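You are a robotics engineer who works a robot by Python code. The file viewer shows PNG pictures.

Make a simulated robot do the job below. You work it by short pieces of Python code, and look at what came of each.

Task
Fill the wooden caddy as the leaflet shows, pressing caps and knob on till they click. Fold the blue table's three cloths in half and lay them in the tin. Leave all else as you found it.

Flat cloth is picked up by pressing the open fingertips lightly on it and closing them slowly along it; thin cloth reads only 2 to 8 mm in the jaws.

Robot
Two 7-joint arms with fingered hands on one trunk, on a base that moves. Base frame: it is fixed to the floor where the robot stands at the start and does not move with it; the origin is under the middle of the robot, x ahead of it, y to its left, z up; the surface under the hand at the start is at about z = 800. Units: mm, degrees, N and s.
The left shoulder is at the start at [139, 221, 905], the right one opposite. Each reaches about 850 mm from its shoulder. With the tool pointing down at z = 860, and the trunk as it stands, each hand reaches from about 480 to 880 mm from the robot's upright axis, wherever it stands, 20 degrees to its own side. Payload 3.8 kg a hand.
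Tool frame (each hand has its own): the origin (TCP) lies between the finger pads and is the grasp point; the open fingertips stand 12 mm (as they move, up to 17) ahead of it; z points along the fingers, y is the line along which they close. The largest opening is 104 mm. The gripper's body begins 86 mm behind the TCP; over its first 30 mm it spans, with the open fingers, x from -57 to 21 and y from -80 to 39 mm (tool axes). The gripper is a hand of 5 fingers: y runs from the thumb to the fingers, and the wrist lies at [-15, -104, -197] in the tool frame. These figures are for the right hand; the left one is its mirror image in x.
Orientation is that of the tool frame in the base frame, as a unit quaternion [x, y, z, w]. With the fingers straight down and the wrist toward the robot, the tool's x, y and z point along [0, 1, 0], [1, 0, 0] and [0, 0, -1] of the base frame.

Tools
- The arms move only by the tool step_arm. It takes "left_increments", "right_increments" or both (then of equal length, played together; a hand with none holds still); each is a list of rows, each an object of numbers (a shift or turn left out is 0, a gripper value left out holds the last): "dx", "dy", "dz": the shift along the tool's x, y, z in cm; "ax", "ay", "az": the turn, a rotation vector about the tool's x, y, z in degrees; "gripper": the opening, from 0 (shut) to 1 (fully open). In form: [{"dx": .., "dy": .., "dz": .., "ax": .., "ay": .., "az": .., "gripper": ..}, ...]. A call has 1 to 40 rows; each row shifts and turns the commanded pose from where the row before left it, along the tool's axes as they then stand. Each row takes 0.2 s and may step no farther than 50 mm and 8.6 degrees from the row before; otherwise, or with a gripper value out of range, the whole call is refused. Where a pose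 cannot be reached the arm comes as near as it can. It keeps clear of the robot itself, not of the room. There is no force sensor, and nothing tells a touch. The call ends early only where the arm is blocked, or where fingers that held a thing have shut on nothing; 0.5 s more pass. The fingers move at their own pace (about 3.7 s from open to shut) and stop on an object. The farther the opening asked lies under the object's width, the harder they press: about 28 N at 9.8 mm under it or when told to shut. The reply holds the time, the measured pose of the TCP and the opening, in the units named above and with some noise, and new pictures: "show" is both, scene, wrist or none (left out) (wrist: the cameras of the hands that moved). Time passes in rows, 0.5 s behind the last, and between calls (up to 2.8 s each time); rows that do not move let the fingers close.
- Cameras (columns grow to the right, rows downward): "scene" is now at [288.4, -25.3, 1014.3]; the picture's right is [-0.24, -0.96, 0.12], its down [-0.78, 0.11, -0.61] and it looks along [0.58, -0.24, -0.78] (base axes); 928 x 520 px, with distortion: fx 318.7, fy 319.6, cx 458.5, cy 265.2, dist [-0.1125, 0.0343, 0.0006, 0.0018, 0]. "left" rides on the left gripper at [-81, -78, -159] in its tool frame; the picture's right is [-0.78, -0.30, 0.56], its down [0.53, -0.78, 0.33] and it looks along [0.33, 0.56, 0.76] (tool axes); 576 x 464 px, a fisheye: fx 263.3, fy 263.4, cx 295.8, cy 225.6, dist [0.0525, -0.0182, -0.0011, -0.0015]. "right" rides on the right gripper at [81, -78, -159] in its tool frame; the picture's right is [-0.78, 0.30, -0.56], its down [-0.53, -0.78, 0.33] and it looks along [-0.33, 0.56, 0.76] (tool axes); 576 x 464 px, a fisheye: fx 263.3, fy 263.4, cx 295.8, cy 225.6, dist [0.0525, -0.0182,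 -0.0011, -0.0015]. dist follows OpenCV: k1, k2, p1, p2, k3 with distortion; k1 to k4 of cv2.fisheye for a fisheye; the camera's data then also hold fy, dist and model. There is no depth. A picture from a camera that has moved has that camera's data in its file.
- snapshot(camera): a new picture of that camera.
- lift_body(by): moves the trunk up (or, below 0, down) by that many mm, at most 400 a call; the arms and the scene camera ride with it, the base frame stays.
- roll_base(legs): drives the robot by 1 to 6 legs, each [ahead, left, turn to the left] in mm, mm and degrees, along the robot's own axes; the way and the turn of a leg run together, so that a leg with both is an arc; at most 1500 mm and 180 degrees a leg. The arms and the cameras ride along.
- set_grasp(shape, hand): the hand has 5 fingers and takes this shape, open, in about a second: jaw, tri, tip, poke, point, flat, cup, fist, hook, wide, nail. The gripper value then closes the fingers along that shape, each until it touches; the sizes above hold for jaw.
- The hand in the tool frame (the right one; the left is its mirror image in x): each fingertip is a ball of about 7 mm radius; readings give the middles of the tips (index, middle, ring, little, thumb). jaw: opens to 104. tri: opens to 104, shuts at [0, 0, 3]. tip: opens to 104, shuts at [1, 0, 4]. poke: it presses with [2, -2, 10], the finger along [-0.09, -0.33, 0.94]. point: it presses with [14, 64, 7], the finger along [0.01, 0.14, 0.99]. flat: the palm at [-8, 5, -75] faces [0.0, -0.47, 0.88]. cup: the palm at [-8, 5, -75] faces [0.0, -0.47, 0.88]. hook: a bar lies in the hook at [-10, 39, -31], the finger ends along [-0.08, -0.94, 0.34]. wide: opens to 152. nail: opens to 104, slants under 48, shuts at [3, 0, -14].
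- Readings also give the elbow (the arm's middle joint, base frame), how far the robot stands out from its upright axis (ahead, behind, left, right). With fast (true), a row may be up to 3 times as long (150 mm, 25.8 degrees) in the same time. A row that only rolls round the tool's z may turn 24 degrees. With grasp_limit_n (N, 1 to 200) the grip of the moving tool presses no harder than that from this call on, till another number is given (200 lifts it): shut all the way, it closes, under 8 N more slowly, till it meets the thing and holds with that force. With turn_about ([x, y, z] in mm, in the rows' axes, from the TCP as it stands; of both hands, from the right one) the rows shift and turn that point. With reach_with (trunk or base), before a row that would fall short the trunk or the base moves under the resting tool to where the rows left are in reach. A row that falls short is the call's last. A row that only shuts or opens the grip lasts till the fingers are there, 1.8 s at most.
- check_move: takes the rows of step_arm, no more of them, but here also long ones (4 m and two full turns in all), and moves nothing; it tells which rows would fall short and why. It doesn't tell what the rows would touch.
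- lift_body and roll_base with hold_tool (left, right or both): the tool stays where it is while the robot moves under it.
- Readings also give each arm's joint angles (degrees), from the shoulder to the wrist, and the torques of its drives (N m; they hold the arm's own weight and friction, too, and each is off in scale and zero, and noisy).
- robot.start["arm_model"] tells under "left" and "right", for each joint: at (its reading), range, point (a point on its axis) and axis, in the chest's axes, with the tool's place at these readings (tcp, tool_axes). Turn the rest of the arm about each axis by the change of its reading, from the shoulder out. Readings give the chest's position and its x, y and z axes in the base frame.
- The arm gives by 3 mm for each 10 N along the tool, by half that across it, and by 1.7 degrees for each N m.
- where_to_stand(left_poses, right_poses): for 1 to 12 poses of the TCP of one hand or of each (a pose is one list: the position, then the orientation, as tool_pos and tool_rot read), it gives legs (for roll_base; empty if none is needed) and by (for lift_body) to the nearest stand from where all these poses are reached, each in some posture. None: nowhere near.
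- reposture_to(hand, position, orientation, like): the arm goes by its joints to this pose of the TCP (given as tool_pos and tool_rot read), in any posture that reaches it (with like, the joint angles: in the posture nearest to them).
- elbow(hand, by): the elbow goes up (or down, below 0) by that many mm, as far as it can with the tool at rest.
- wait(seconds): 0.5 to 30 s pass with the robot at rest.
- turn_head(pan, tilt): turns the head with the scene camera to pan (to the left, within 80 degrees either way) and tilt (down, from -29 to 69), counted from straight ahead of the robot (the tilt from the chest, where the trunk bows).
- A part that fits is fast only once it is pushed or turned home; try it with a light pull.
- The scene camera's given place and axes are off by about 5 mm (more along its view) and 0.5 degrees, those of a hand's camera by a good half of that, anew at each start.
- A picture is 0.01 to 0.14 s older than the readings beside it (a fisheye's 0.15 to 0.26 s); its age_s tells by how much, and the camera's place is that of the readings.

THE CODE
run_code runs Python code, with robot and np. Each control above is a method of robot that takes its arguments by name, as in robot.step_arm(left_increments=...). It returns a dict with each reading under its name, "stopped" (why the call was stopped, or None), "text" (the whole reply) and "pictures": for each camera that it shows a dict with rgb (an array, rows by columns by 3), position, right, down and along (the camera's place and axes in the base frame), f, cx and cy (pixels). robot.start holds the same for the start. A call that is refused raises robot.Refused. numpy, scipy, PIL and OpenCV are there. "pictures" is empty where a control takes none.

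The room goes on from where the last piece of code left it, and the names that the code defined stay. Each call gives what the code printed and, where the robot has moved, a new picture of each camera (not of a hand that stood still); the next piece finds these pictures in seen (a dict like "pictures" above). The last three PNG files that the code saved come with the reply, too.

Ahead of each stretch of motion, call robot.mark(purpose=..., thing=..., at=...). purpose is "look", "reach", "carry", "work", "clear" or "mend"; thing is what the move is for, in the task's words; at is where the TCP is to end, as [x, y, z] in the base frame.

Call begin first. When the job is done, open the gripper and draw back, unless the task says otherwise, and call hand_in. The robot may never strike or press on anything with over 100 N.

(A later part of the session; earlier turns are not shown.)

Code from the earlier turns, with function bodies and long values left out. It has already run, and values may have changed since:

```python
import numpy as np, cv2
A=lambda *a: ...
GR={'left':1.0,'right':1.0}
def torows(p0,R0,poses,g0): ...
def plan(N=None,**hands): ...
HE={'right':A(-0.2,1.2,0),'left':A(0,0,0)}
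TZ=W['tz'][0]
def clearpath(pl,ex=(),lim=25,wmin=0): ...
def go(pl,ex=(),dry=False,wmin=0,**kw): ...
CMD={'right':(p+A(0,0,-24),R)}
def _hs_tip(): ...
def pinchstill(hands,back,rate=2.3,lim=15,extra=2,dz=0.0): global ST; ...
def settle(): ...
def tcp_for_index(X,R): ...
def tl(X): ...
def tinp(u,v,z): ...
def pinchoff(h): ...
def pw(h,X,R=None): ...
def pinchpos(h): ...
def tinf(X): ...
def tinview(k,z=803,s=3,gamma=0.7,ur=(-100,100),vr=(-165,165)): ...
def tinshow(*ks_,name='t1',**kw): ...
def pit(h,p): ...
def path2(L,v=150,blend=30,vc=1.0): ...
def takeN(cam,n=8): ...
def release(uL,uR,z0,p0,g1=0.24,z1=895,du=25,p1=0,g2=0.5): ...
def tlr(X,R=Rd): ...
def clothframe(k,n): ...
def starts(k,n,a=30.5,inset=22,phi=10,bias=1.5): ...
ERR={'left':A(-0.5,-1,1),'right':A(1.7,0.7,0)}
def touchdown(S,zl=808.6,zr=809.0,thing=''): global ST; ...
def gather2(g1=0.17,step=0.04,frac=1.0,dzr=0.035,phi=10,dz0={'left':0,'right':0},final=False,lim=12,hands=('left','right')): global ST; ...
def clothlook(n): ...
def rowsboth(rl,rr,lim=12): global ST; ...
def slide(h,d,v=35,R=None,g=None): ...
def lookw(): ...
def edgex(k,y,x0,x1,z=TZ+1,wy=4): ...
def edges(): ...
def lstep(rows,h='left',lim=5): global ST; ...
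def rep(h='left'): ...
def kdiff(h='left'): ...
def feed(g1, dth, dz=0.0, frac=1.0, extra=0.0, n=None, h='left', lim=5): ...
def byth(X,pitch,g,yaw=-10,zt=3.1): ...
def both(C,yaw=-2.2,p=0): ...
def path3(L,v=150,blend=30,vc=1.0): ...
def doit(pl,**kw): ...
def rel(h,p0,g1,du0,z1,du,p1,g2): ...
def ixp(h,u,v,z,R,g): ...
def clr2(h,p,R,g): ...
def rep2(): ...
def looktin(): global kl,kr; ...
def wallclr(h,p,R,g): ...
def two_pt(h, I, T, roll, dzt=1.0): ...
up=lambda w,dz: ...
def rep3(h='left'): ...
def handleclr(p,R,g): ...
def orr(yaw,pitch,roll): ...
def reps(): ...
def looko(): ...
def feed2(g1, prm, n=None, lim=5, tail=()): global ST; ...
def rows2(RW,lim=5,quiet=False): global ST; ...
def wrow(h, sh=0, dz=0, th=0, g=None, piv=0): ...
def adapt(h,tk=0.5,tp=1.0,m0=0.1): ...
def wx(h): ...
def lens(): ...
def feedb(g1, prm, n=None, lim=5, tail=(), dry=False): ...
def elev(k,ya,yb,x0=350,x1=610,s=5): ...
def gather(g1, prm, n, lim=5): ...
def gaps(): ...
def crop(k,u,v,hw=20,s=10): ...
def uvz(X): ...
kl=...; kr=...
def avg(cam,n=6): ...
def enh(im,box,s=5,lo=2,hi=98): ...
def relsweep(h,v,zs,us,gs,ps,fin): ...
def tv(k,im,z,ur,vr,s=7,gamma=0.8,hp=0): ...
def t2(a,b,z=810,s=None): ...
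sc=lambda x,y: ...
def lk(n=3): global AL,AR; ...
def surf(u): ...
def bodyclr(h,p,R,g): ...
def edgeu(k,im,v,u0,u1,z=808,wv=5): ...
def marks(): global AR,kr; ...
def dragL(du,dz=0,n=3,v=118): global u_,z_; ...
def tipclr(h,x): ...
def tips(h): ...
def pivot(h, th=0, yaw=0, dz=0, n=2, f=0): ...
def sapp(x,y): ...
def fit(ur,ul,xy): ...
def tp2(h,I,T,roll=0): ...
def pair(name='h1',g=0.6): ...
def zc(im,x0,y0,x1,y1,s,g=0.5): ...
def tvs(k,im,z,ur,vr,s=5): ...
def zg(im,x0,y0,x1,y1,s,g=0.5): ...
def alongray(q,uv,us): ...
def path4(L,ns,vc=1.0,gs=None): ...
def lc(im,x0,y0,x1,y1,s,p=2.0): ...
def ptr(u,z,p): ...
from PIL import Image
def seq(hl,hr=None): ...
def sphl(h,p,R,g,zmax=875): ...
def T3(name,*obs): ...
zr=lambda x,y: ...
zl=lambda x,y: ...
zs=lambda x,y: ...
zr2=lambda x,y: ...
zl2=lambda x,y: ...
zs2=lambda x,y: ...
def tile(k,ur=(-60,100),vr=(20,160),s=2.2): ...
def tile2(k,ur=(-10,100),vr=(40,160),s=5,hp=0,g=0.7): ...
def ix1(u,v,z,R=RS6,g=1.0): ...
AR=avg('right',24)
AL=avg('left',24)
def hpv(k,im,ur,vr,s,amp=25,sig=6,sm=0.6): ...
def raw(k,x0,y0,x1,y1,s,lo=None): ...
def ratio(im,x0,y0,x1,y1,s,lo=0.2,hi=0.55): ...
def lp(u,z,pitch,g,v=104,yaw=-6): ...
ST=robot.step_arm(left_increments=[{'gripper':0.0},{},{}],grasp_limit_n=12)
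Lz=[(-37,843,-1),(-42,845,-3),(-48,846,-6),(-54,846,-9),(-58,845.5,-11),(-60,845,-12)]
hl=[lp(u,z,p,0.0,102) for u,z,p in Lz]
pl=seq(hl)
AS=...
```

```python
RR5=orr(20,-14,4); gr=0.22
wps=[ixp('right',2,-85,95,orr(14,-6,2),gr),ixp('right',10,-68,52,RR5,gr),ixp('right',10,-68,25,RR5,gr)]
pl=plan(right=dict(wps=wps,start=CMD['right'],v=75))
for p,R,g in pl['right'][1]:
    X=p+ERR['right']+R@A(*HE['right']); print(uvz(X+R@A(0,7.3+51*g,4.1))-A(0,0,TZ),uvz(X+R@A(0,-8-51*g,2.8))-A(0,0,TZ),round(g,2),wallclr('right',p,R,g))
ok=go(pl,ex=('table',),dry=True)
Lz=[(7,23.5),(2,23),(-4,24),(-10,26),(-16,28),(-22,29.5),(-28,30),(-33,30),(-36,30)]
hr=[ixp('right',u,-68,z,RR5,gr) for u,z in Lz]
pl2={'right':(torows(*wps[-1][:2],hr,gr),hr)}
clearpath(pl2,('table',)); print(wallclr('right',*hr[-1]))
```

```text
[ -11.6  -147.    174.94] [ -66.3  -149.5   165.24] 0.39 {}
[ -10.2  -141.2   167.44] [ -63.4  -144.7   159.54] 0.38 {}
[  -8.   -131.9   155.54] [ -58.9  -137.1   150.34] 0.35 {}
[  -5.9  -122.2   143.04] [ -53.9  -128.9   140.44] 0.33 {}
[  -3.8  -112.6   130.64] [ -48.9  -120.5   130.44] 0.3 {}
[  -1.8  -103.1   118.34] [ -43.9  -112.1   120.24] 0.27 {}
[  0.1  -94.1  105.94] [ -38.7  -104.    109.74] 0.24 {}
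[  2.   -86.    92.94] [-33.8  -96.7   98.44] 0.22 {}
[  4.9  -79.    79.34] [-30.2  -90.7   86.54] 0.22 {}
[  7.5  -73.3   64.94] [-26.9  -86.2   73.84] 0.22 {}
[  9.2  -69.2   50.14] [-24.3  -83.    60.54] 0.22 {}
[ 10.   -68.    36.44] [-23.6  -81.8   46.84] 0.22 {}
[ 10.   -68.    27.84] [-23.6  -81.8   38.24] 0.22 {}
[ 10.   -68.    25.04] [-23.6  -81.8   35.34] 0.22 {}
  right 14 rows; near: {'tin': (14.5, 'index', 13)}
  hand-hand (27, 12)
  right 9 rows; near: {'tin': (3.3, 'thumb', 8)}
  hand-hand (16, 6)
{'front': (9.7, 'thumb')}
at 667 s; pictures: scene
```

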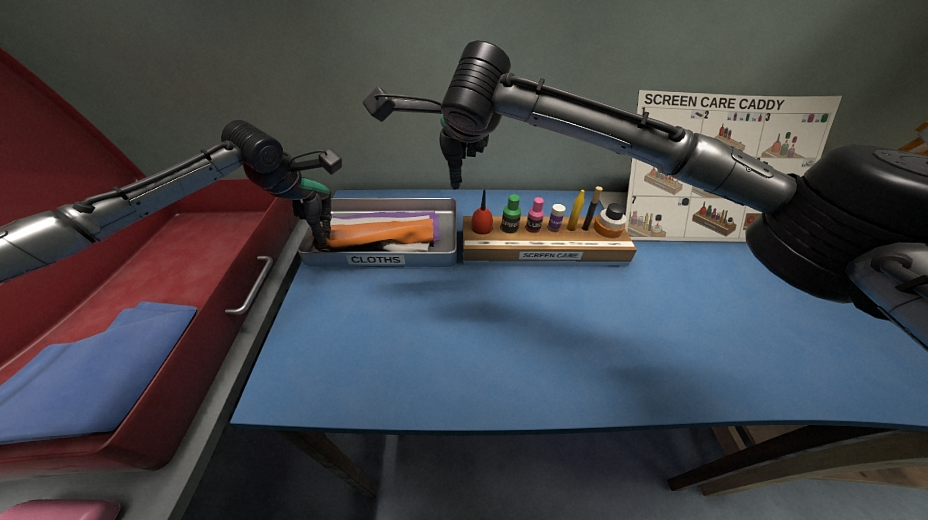

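```python
RR5=orr(23,-14,4); gr=0.22; vr_=-71
wps=[ixp('right',2,-87,95,orr(16,-6,2),gr),ixp('right',10,vr_,52,RR5,gr),ixp('right',10,vr_,25,RR5,gr)]
pl=plan(right=dict(wps=wps,start=CMD['right'],v=75))
if go(pl,ex=('table',),dry=True):
    robot.mark(purpose='mend',thing='orange cloth',at=[float(x) for x in wps[-1][0]])
    doit(pl); rep3('right'); gaps(); lk(3)
    Image.fromarray(np.vstack([zc(AR,210,170,370,320,6,0.7),zc(AL,380,30,540,180,6,0.7)])).save('z1.png')
```

```text
right 14 rows; near: {'tin': (14.5, 'index', 13)}
  hand-hand (32, 11)
  right 14 rows; near: {'tin': (14.5, 'index', 13)}
  hand-hand (32, 11)
  right miss [-1.86 -1.43 -1.06] [0.12 0.05 0.16]
  right [685.8 417.6 833.3] w 22.0 q [94.3, -19.7, -78.2, 5.4, 79.3, -62.3, 0.4] elb [335.1, 268.9, 1083.0]
  t 670.8 stopped None chest [36.5, 376.1, 1114.4]
right [array([  7.8, -73.2,  24.5]), array([-24.6, -88.4,  33.7])] miss [-1.86 -1.43 -1.06] w 22.0 [-0.5 17.7  3.7] [ -0.3 -19.2   3.4] [15.97, -0.57, 0.47, 1.41, 0.13, 0.41, 0.11]
left gap 14.2 w 0.0 [-1.5  6.2  4.9] [-0.6 -7.9  4.1]
right gap 36.9 w 22.0 [-0.5 17.7  3.7] [ -0.3 -19.2   3.4]
at 671 s; pictures: scene, right, t1.png, z1.png
```

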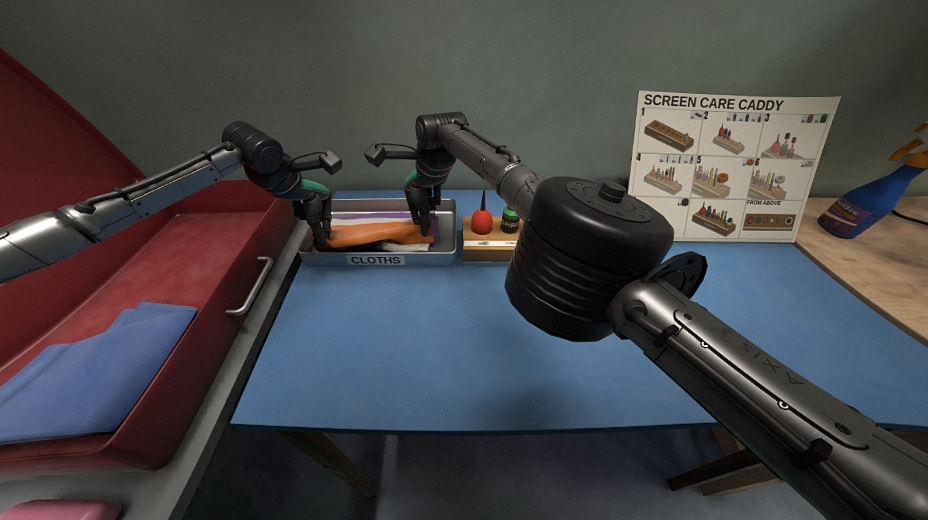

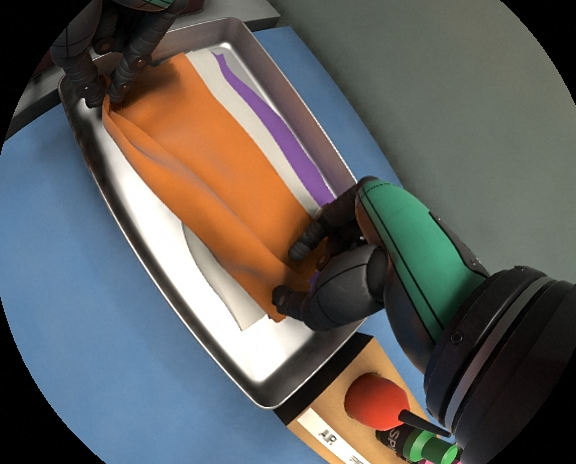

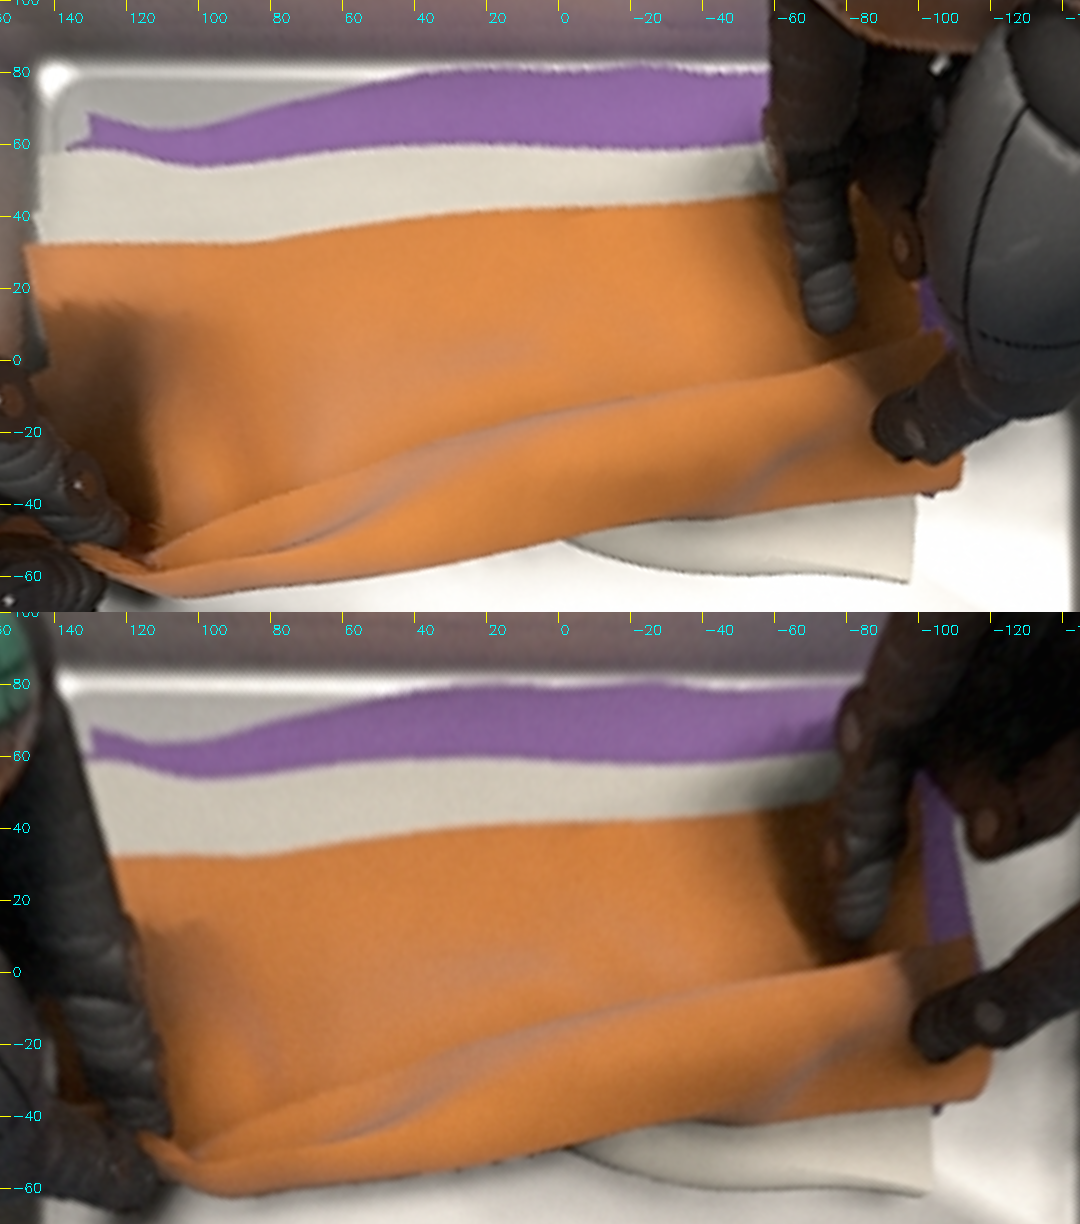

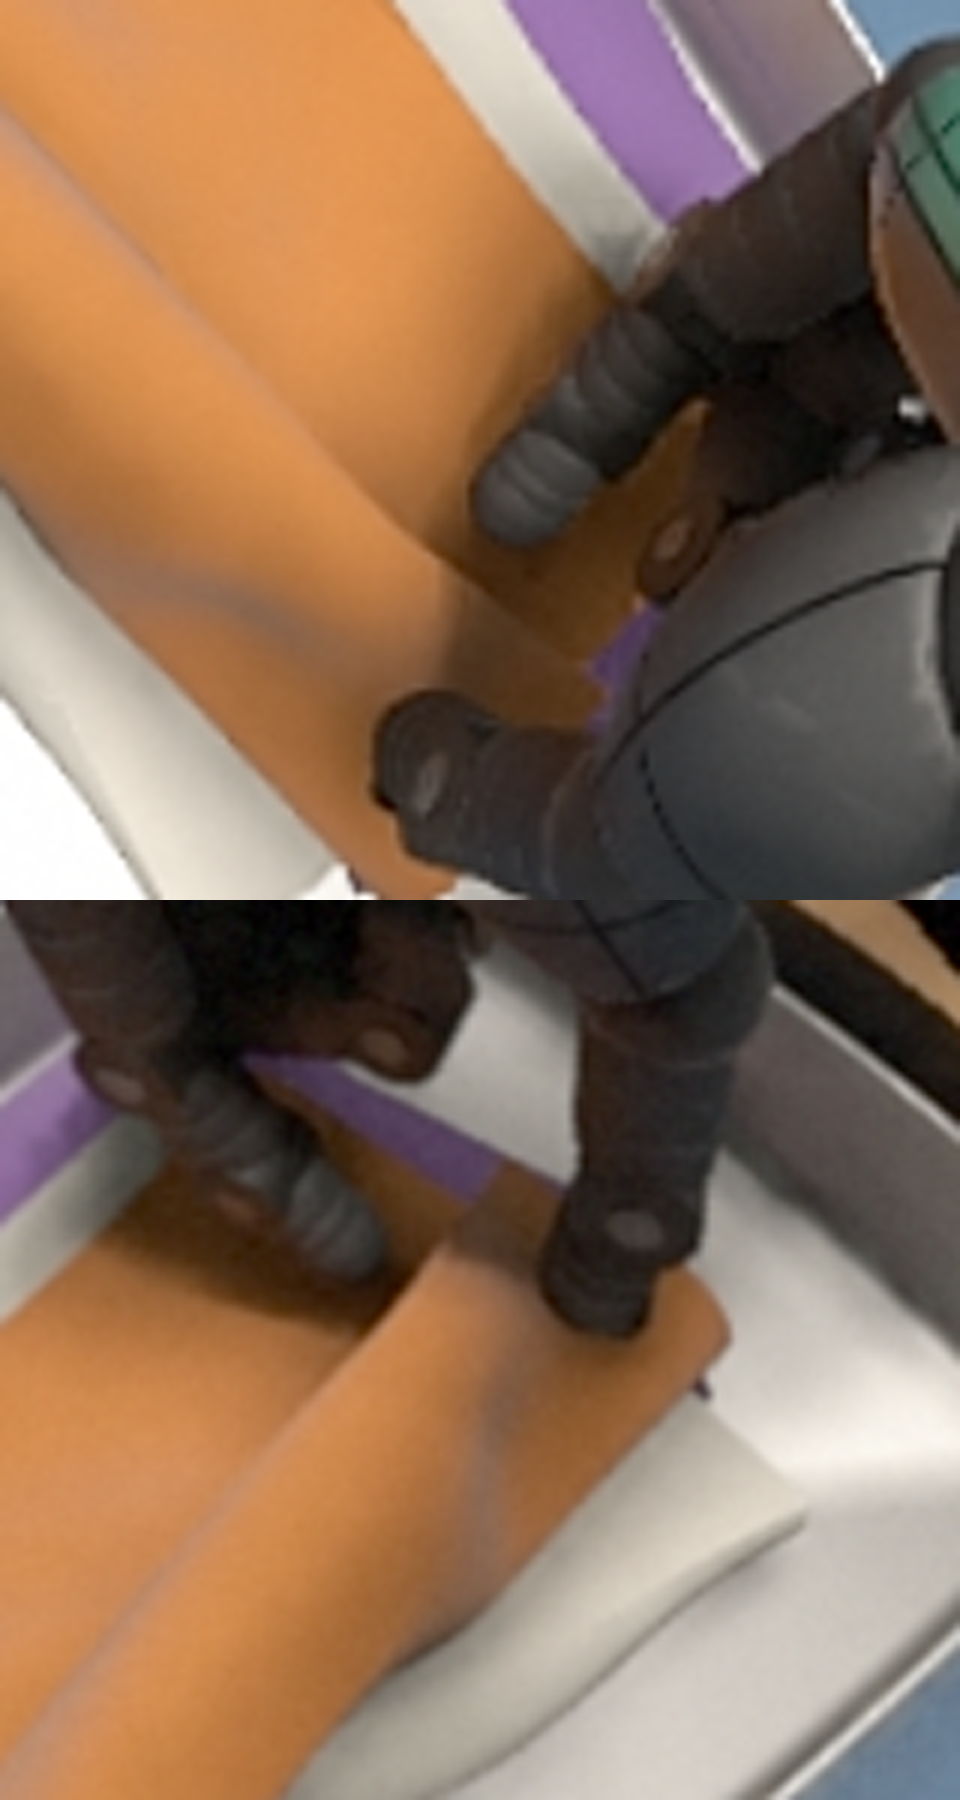

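```python
Lz=[(8,23.5),(3,22.5),(-3,23),(-9,25),(-15,27),(-21,28.5),(-27,29.5),(-32,30),(-35,30)]
hr=[ixp('right',u,vr_,z,RR5,gr) for u,z in Lz]
pl={'right':(torows(*CMD['right'],hr,GR['right']),hr)}
print(wallclr('right',*hr[-1]))
if go(pl,ex=('table',),dry=True):
    robot.mark(purpose='mend',thing='orange cloth',at=[float(x) for x in hr[-1][0]])
    doit(pl); rep3('right'); gaps(); lk(4)
    AS=avg('scene',3); Image.fromarray(zc(AS,280,170,460,280,6,0.6)).save('s1.png')
    Image.fromarray(np.vstack([zc(AR,210,170,370,320,6,0.7),zc(AL,380,30,540,180,6,0.7)])).save('z1.png')
```

```text
{'front': (11.3, 'thumb')}
  right 9 rows; near: {'tin': (5.2, 'thumb', 8)}
  hand-hand (23, 5)
  right 9 rows; near: {'tin': (5.2, 'thumb', 8)}
  hand-hand (23, 5)
  right miss [ 0.21 -0.26 -0.46] [0.02 0.13 0.11]
  right [642.9 420.5 838.9] w 22.0 q [91.8, 3.1, -83.7, 52.0, 73.1, -66.7, 26.3] elb [357.0, 156.1, 1065.0]
  t 673.0 stopped None chest [36.2, 376.4, 1114.8]
right [array([-35.2, -72. ,  30.1]), array([-67.6, -87.1,  39.4])] miss [ 0.21 -0.26 -0.46] w 22.0 [-0.5 17.7  3.7] [ -0.3 -19.2   3.4] [16.2, -0.65, 4.55, 0.51, 0.08, 0.35, 0.01]
left gap 14.2 w 0.0 [-1.5  6.2  4.9] [-0.6 -7.9  4.1]
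right gap 36.9 w 22.0 [-0.5 17.7  3.7] [ -0.3 -19.2   3.4]
at 673 s; pictures: scene, right, t1.png, s1.png, z1.png
```

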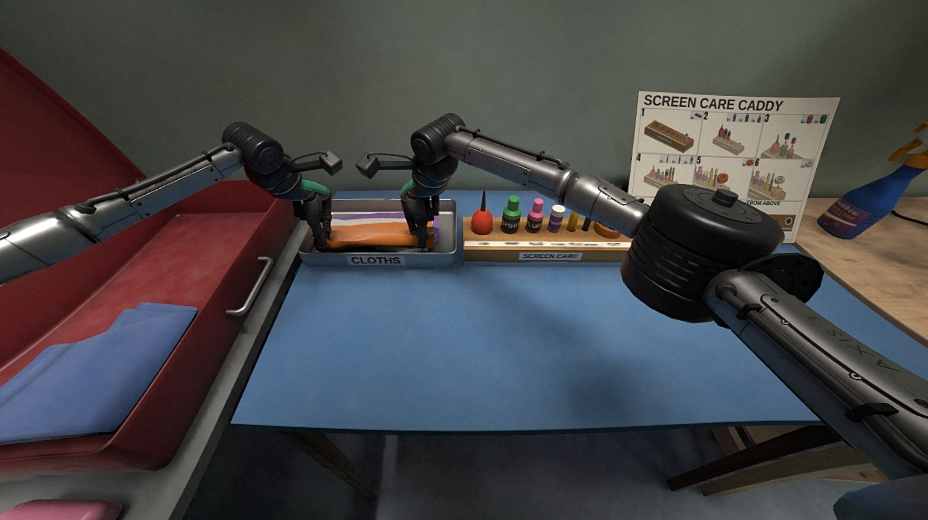

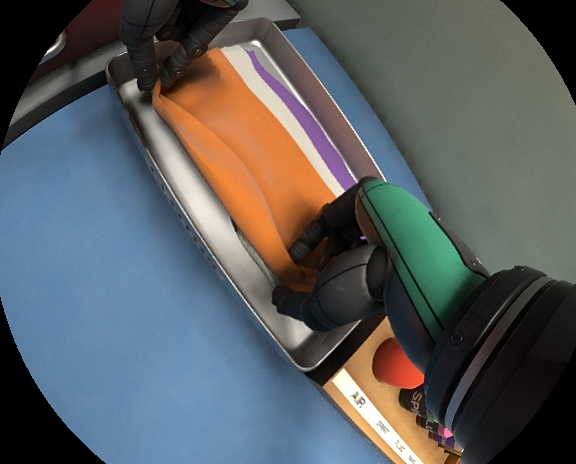

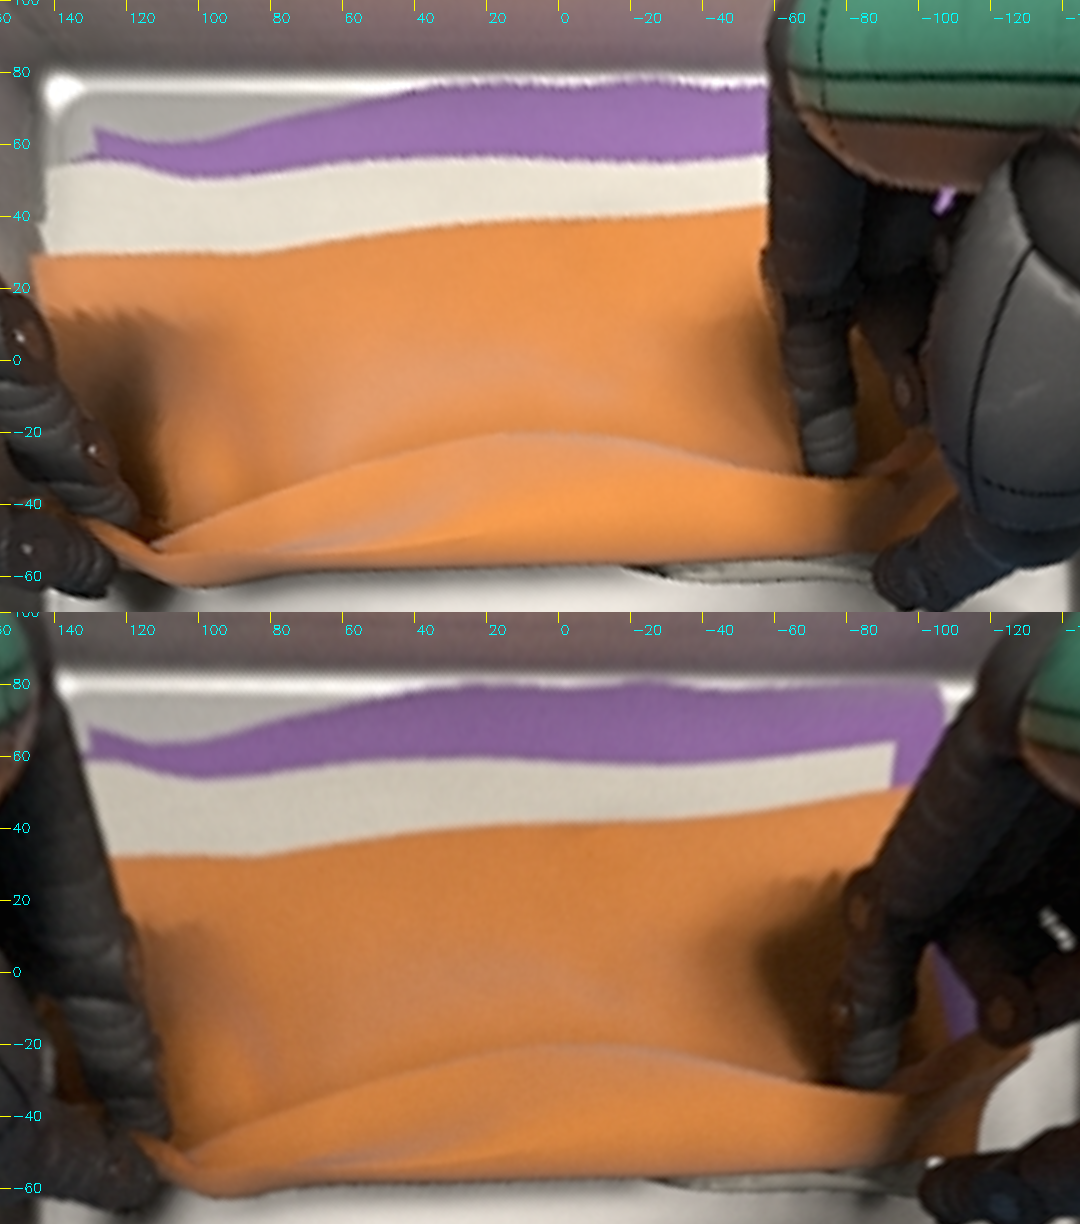

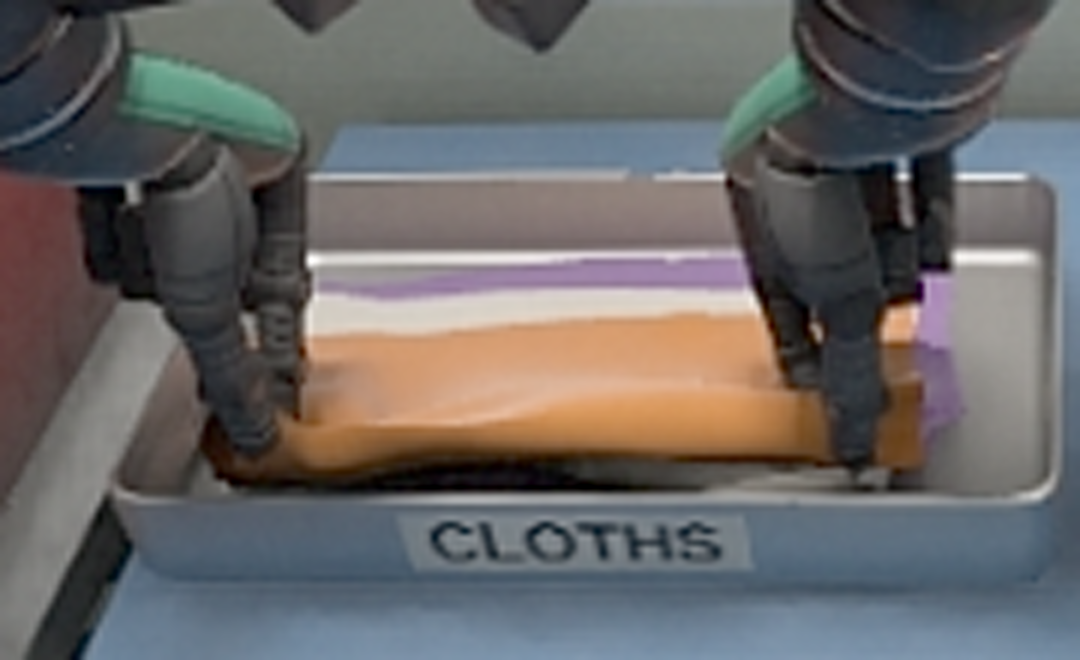

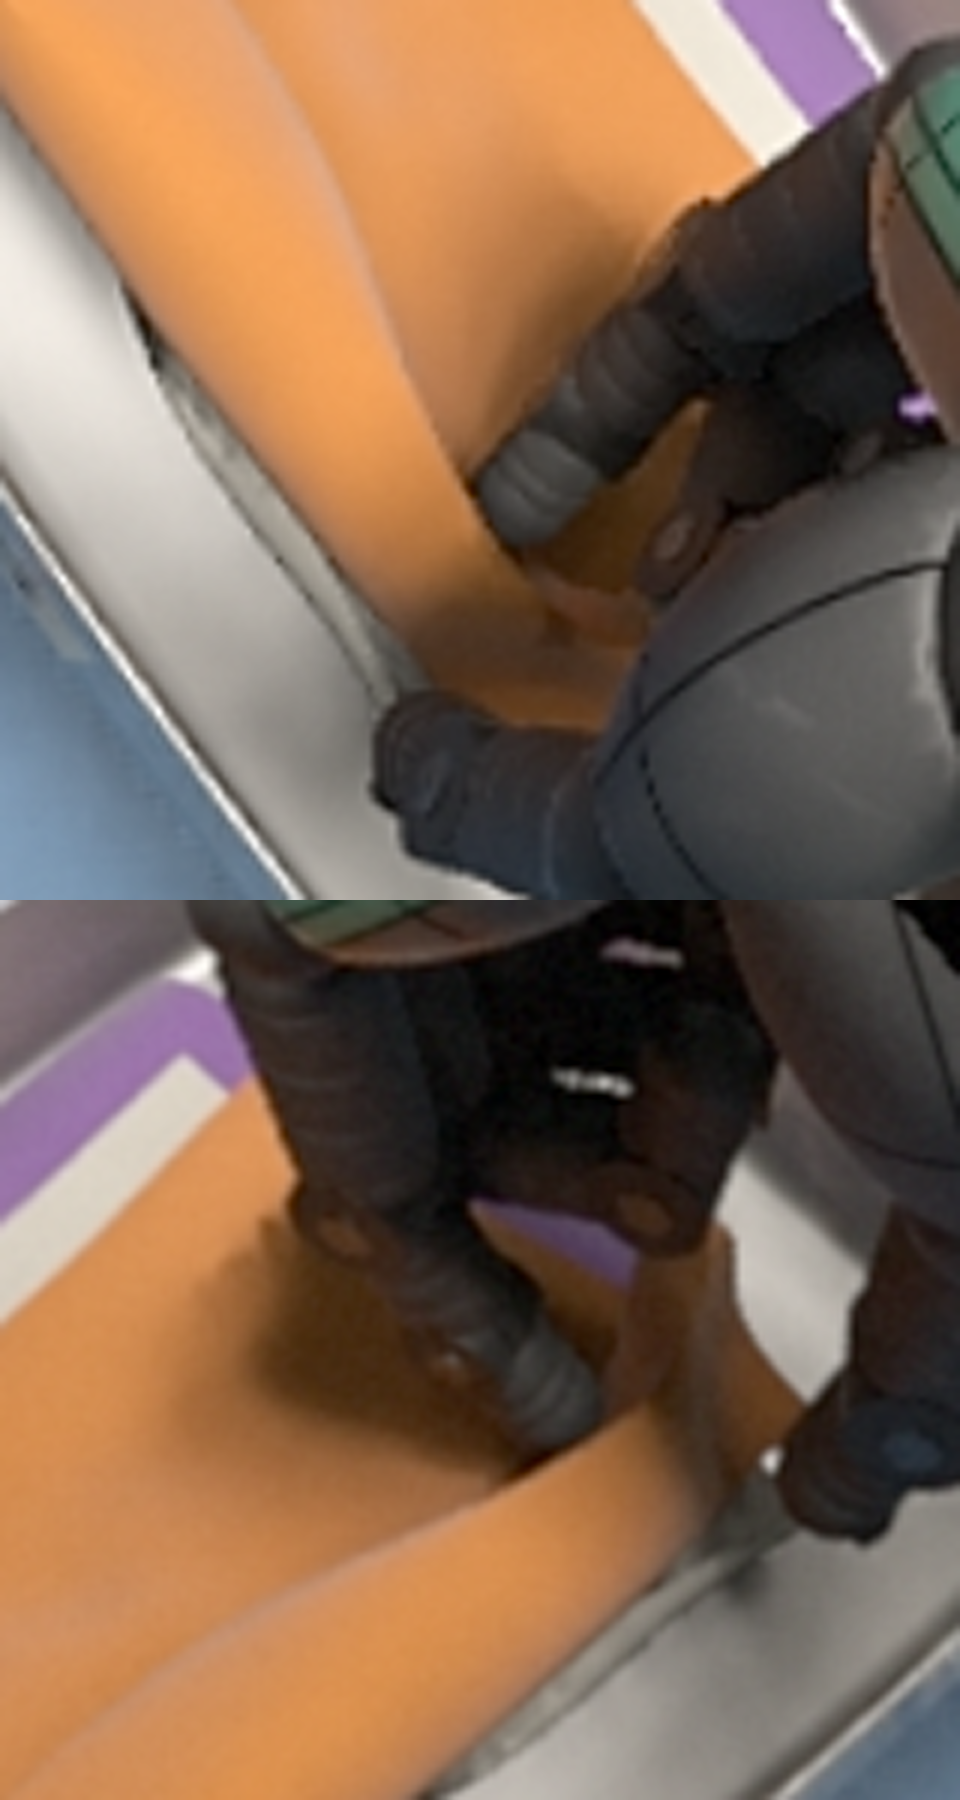

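```python
Lz=[(-37,-73,30,24,-15),(-40,-76,29.5,27,-17),(-43,-80,28.5,30,-19),(-45.5,-84,27.5,33,-21),(-47,-87,27,34,-22),(-47.5,-88,27,34,-22)]
hr=[ixp('right',u,v,z,orr(y,p,4),gr) for u,v,z,y,p in Lz]
for p,R,g in hr:
    X=p+ERR['right']+R@A(*HE['right']); print(uvz(X+R@A(0,17.7,3.7)),uvz(X+R@A(0,-19.2,3.4)),wallclr('right',p,R,g))
Ll=[(-61,844,-13,0.0),(-63,842,-15,0.0),(-64,841,-17,0.0),(-64,841,-17,0.0),(-64,841,-17,0.0),(-64,841,-17,0.0)]
hl=[lp(u,z,p,g,102) for u,z,p,g in Ll]
print([wallclr('left',*q) for q in hl], wallclr('left',*lp(-64,845,-17,0.14,102)))
pl=seq(hl,hr); print(go(pl,ex=('table',),dry=True))
```

```text
[-37.6 -73.3 829.9] [-69.5 -89.1 839.7] {'front': (10.0, 'thumb')}
[-40.6 -76.4 829.4] [-71.3 -93.5 840.5] {'front': (8.5, 'thumb')}
[-43.5 -80.4 828.4] [-73.  -98.9 840.7] {'front': (7.0, 'thumb')}
[-46.  -84.4 827.4] [ -74.  -104.2  840.9] {'front': (6.1, 'thumb')}
[-47.5 -87.4 826.9] [ -75.  -107.5  841. ] {'front': (5.3, 'thumb')}
[-48.  -88.4 826.9] [ -75.5 -108.5  841. ] {'front': (4.8, 'thumb')}
[{'front': (14.6, 'thumb')}, {'front': (12.2, 'thumb')}, {'front': (11.0, 'thumb')}, {'front': (11.0, 'thumb')}, {'front': (11.0, 'thumb')}, {'front': (11.0, 'thumb')}] {'front': (8.7, 'thumb')}
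  left 6 rows; near: {'tin': (7.0, 'thumb', 2)}
  right 6 rows; near: {'tin': (0.0, 'thumb', 5)}
  hand-hand (25, 0)
True
at 673 s; pictures: scene
```

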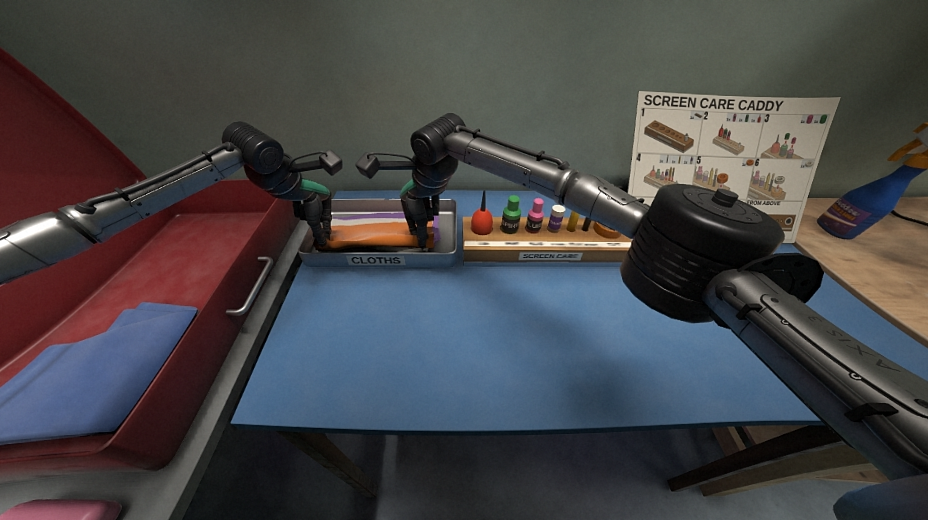

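```python
Lz=[(-37,-73,30,24,-15,0.18),(-39.5,-76,29.5,27,-17,0.15),(-42,-80,28.5,30,-19,0.15),(-44.5,-84,27.5,33,-21,0.15),(-46,-87,27,34,-22,0.15),(-46.5,-88,27,34,-22,0.15)]
hr=[ixp('right',u,v,z,orr(y,p,4),g) for u,v,z,y,p,g in Lz]
print([wallclr('right',*q) for q in hr])
pl=seq(hl,hr)
if go(pl,ex=('table',),dry=True):
    robot.mark(purpose='mend',thing='orange cloth',at=[float(x) for x in hr[-1][0]])
    doit(pl); rep3('right'); rep3(); gaps(); lk(4)
    AS=avg('scene',3); Image.fromarray(zc(AS,280,170,460,280,6,0.6)).save('s1.png')
```

```text
[{'front': (13.0, 'thumb')}, {'front': (14.2, 'thumb')}, {'front': (13.1, 'thumb')}, {'front': (11.8, 'thumb')}, {'front': (10.8, 'thumb')}, {'front': (10.3, 'thumb')}]
  left 6 rows; near: {'tin': (7.0, 'thumb', 2)}
  right 6 rows; near: {'tin': (5.2, 'thumb', 5)}
  hand-hand (24, 0)
  left 6 rows; near: {'tin': (7.0, 'thumb', 2)}
  right 6 rows; near: {'tin': (5.2, 'thumb', 5)}
  hand-hand (24, 0)
  left miss [ 0.85  0.36 -2.  ] [-0.16 -0.13  0.04]
  right miss [ 0.15  0.09 -0.13] [0.23 0.06 0.15]
  left [643.9 608.3 842.1] w 0.0 q [87.2, 46.1, -77.1, 77.1, 71.1, -72.9, 27.4] elb [308.9, 778.1, 1062.1]
  right [636.4 403.7 837.5] w 13.3 q [92.4, -3.2, -80.8, 37.3, 79.8, -73.8, 5.2] elb [356.0, 187.8, 1070.1]
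  t 674.5 stopped None chest [36.3, 376.3, 1114.8]
right [array([-46.9, -88.3,  28.2]), array([ -68.8, -104.4,   39.6])] miss [ 0.15  0.09 -0.13] w 13.3 [ 0.  13.8  3.2] [  0.1 -15.7   2.7] [15.8, -0.13, 3.17, 1.16, 0.11, 0.36, 0.1]
left [array([-55.5, 102. ,  35.4]), array([-68.7, 103.7,  40.3])] miss [ 0.85  0.36 -2.  ] w 0.0 [-1.5  6.2  4.9] [-0.6 -7.9  4.1] [13.09, 3.14, 6.6, 1.03, -0.18, 0.53, 0.01]
left gap 14.2 w 0.0 [-1.5  6.2  4.9] [-0.6 -7.9  4.1]
right gap 29.5 w 13.3 [ 0.  13.8  3.2] [  0.1 -15.7   2.7]
at 675 s; pictures: scene, right, left, t1.png, s1.png
```

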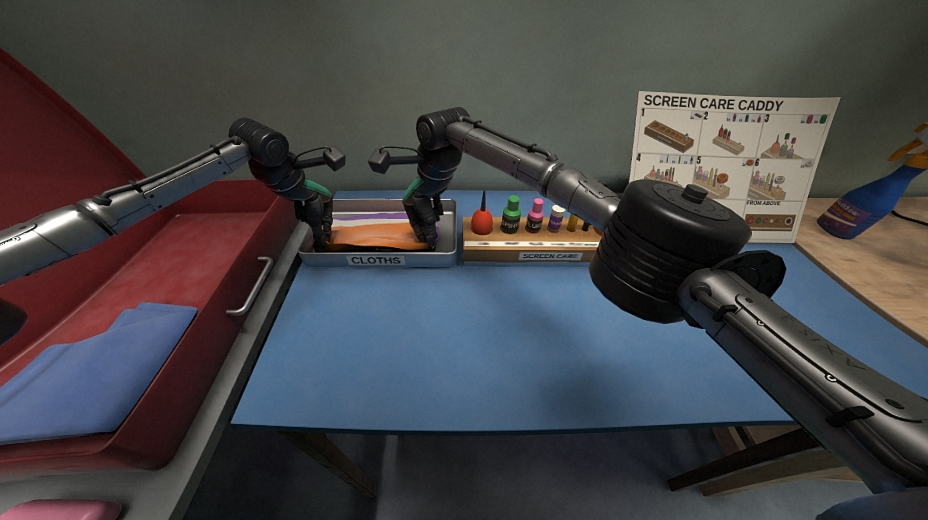

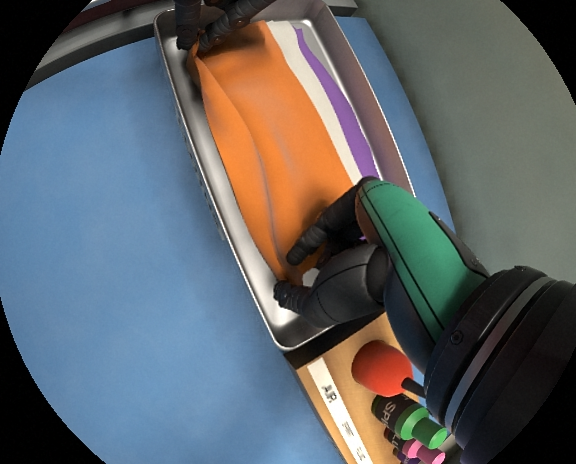

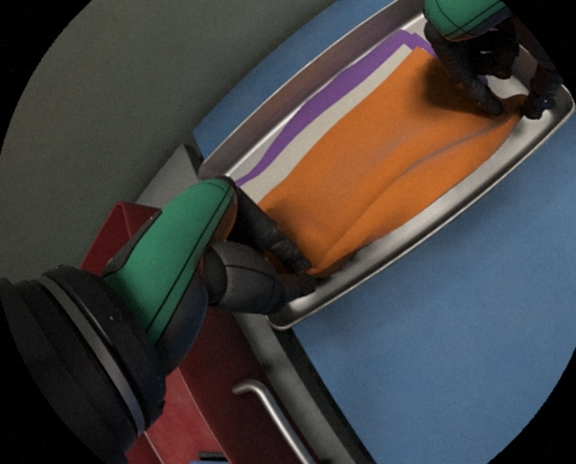

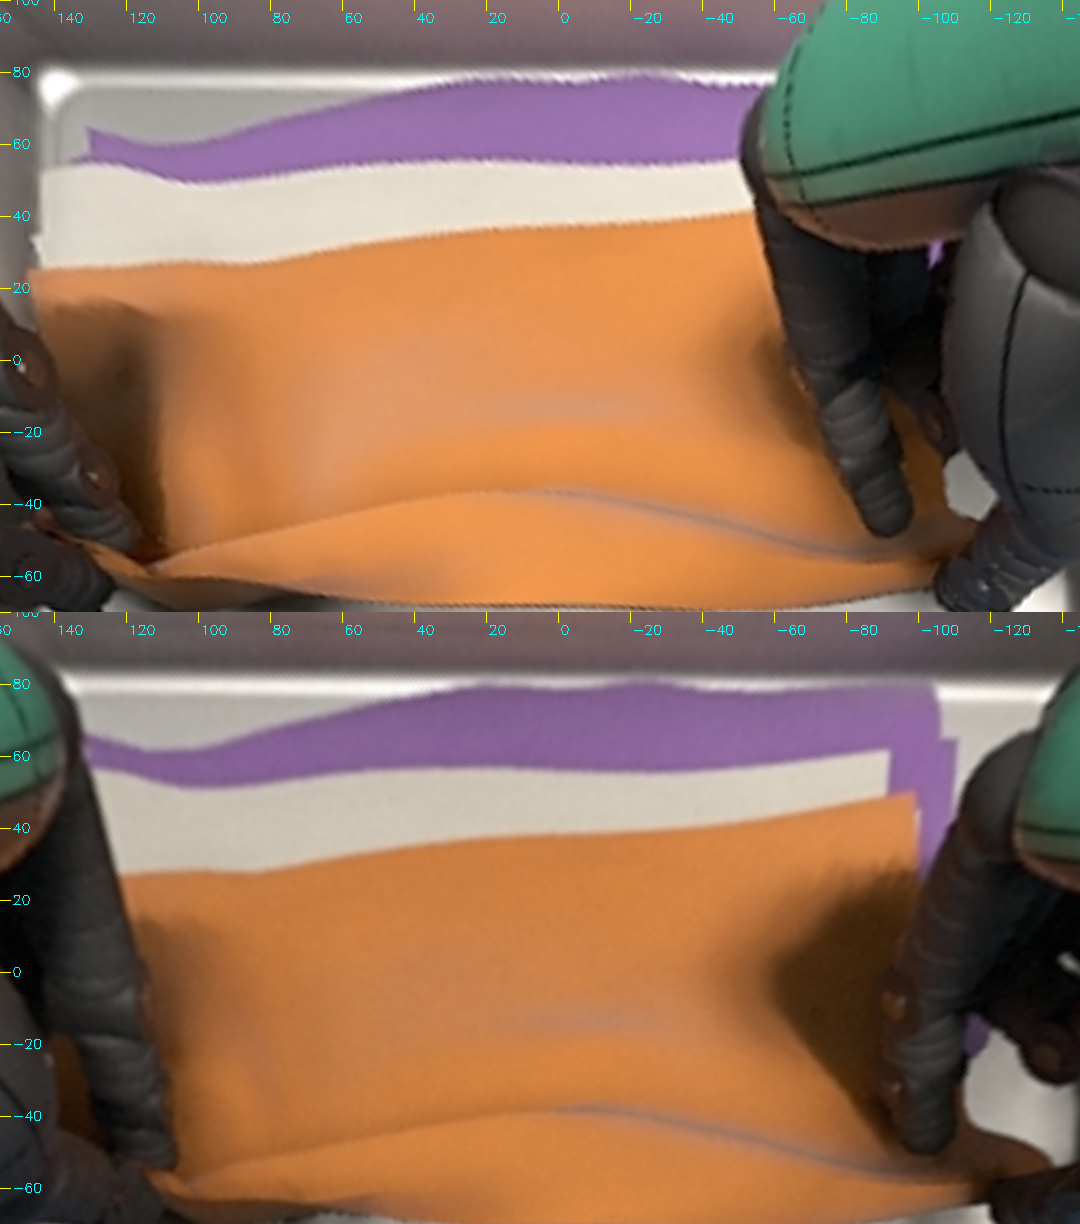

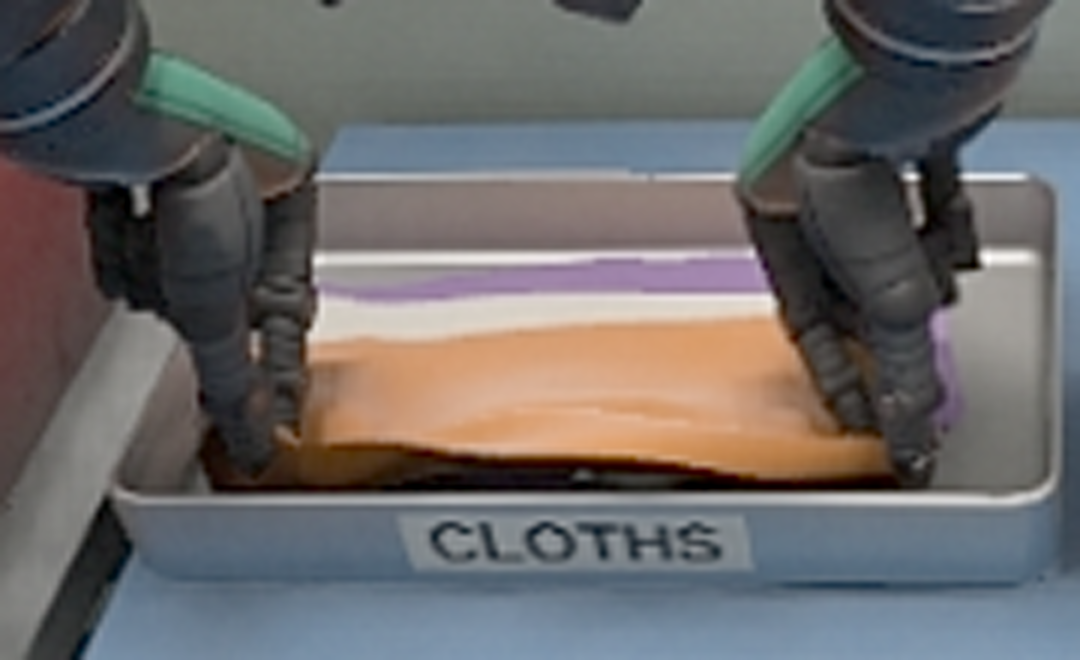

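```python
Ll=[(-63.5,841.5,-17,0.14),(-63,842.5,-17,0.14),(-62.5,844.5,-17,0.14),(-62,849,-17,0.14),(-61,857,-16,0.14),(-60,868,-14,0.16),(-58,880,-11,0.2),(-56,889,-8,0.2),(-55,893,-7,0.2)]
hl=[lp(u,z,p,g,102) for u,z,p,g in Ll]
Lz=[(-46.5,-88,27,34,-22),(-46.5,-88,27,34,-22),(-46.3,-88,28.5,34,-22),(-45.5,-88,33,34,-22),(-44,-88,42,33,-21),(-42,-88,55,31,-18),(-40,-88,70,27,-14),(-38,-88,82,23,-10),(-37,-88,88,21,-8)]
hr=[ixp('right',u,v,z,orr(y,p,4),0.15) for u,v,z,y,p in Lz]
print([wallclr('left',*q) for q in hl])
pl=seq(hl,hr)
if go(pl,ex=('table',),dry=True):
    robot.mark(purpose='clear',thing='orange cloth',at=[float(x) for x in hl[-1][0]])
    doit(pl); gaps(); lk(5)
    Image.fromarray(np.vstack([tv(k,im,808,(-85,90),(-145,160),3.5) for k,im in((kr,AR),(kl,AL))])).save('t1.png')
    AS=avg('scene',4); Image.fromarray(zc(AS,280,170,460,280,6,0.6)).save('s1.png')
```

```text
[{'front': (6.6, 'thumb')}, {'front': (7.6, 'thumb')}, {'front': (9.3, 'thumb')}, {'front': (13.0, 'thumb')}, {}, {}, {}, {}, {}]
  left 9 rows; near: {'tin': (2.7, 'thumb', 0)}
  right 9 rows; near: {'tin': (5.2, 'thumb', 0)}
  hand-hand (38, 0)
  left 9 rows; near: {'tin': (2.7, 'thumb', 0)}
  right 9 rows; near: {'tin': (5.2, 'thumb', 0)}
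  hand-hand (38, 0)
  left miss [ 0.94  0.31 -2.55] [0.06 0.22 0.15]
  right miss [ 0.67  0.19 -0.37] [ 0.12  0.03 -0.05]
  left [652.1 608.  894.1] w 18.9 q [90.0, 51.8, -76.0, 86.6, 67.6, -69.4, 32.2] elb [293.0, 799.1, 1078.1]
  right [642.9 405.6 894.4] w 14.3 q [95.5, 11.8, -82.6, 66.3, 70.3, -67.1, 34.5] elb [355.9, 112.1, 1085.9]
  t 677.5 stopped None chest [36.2, 376.3, 1115.6]
left gap 35.2 w 18.9 [-0.2 17.   3.9] [  0.3 -18.2   3.5]
right gap 29.5 w 14.3 [ 0.  13.8  3.2] [  0.1 -15.7   2.7]
at 678 s; pictures: scene, right, left, t1.png, s1.png
```

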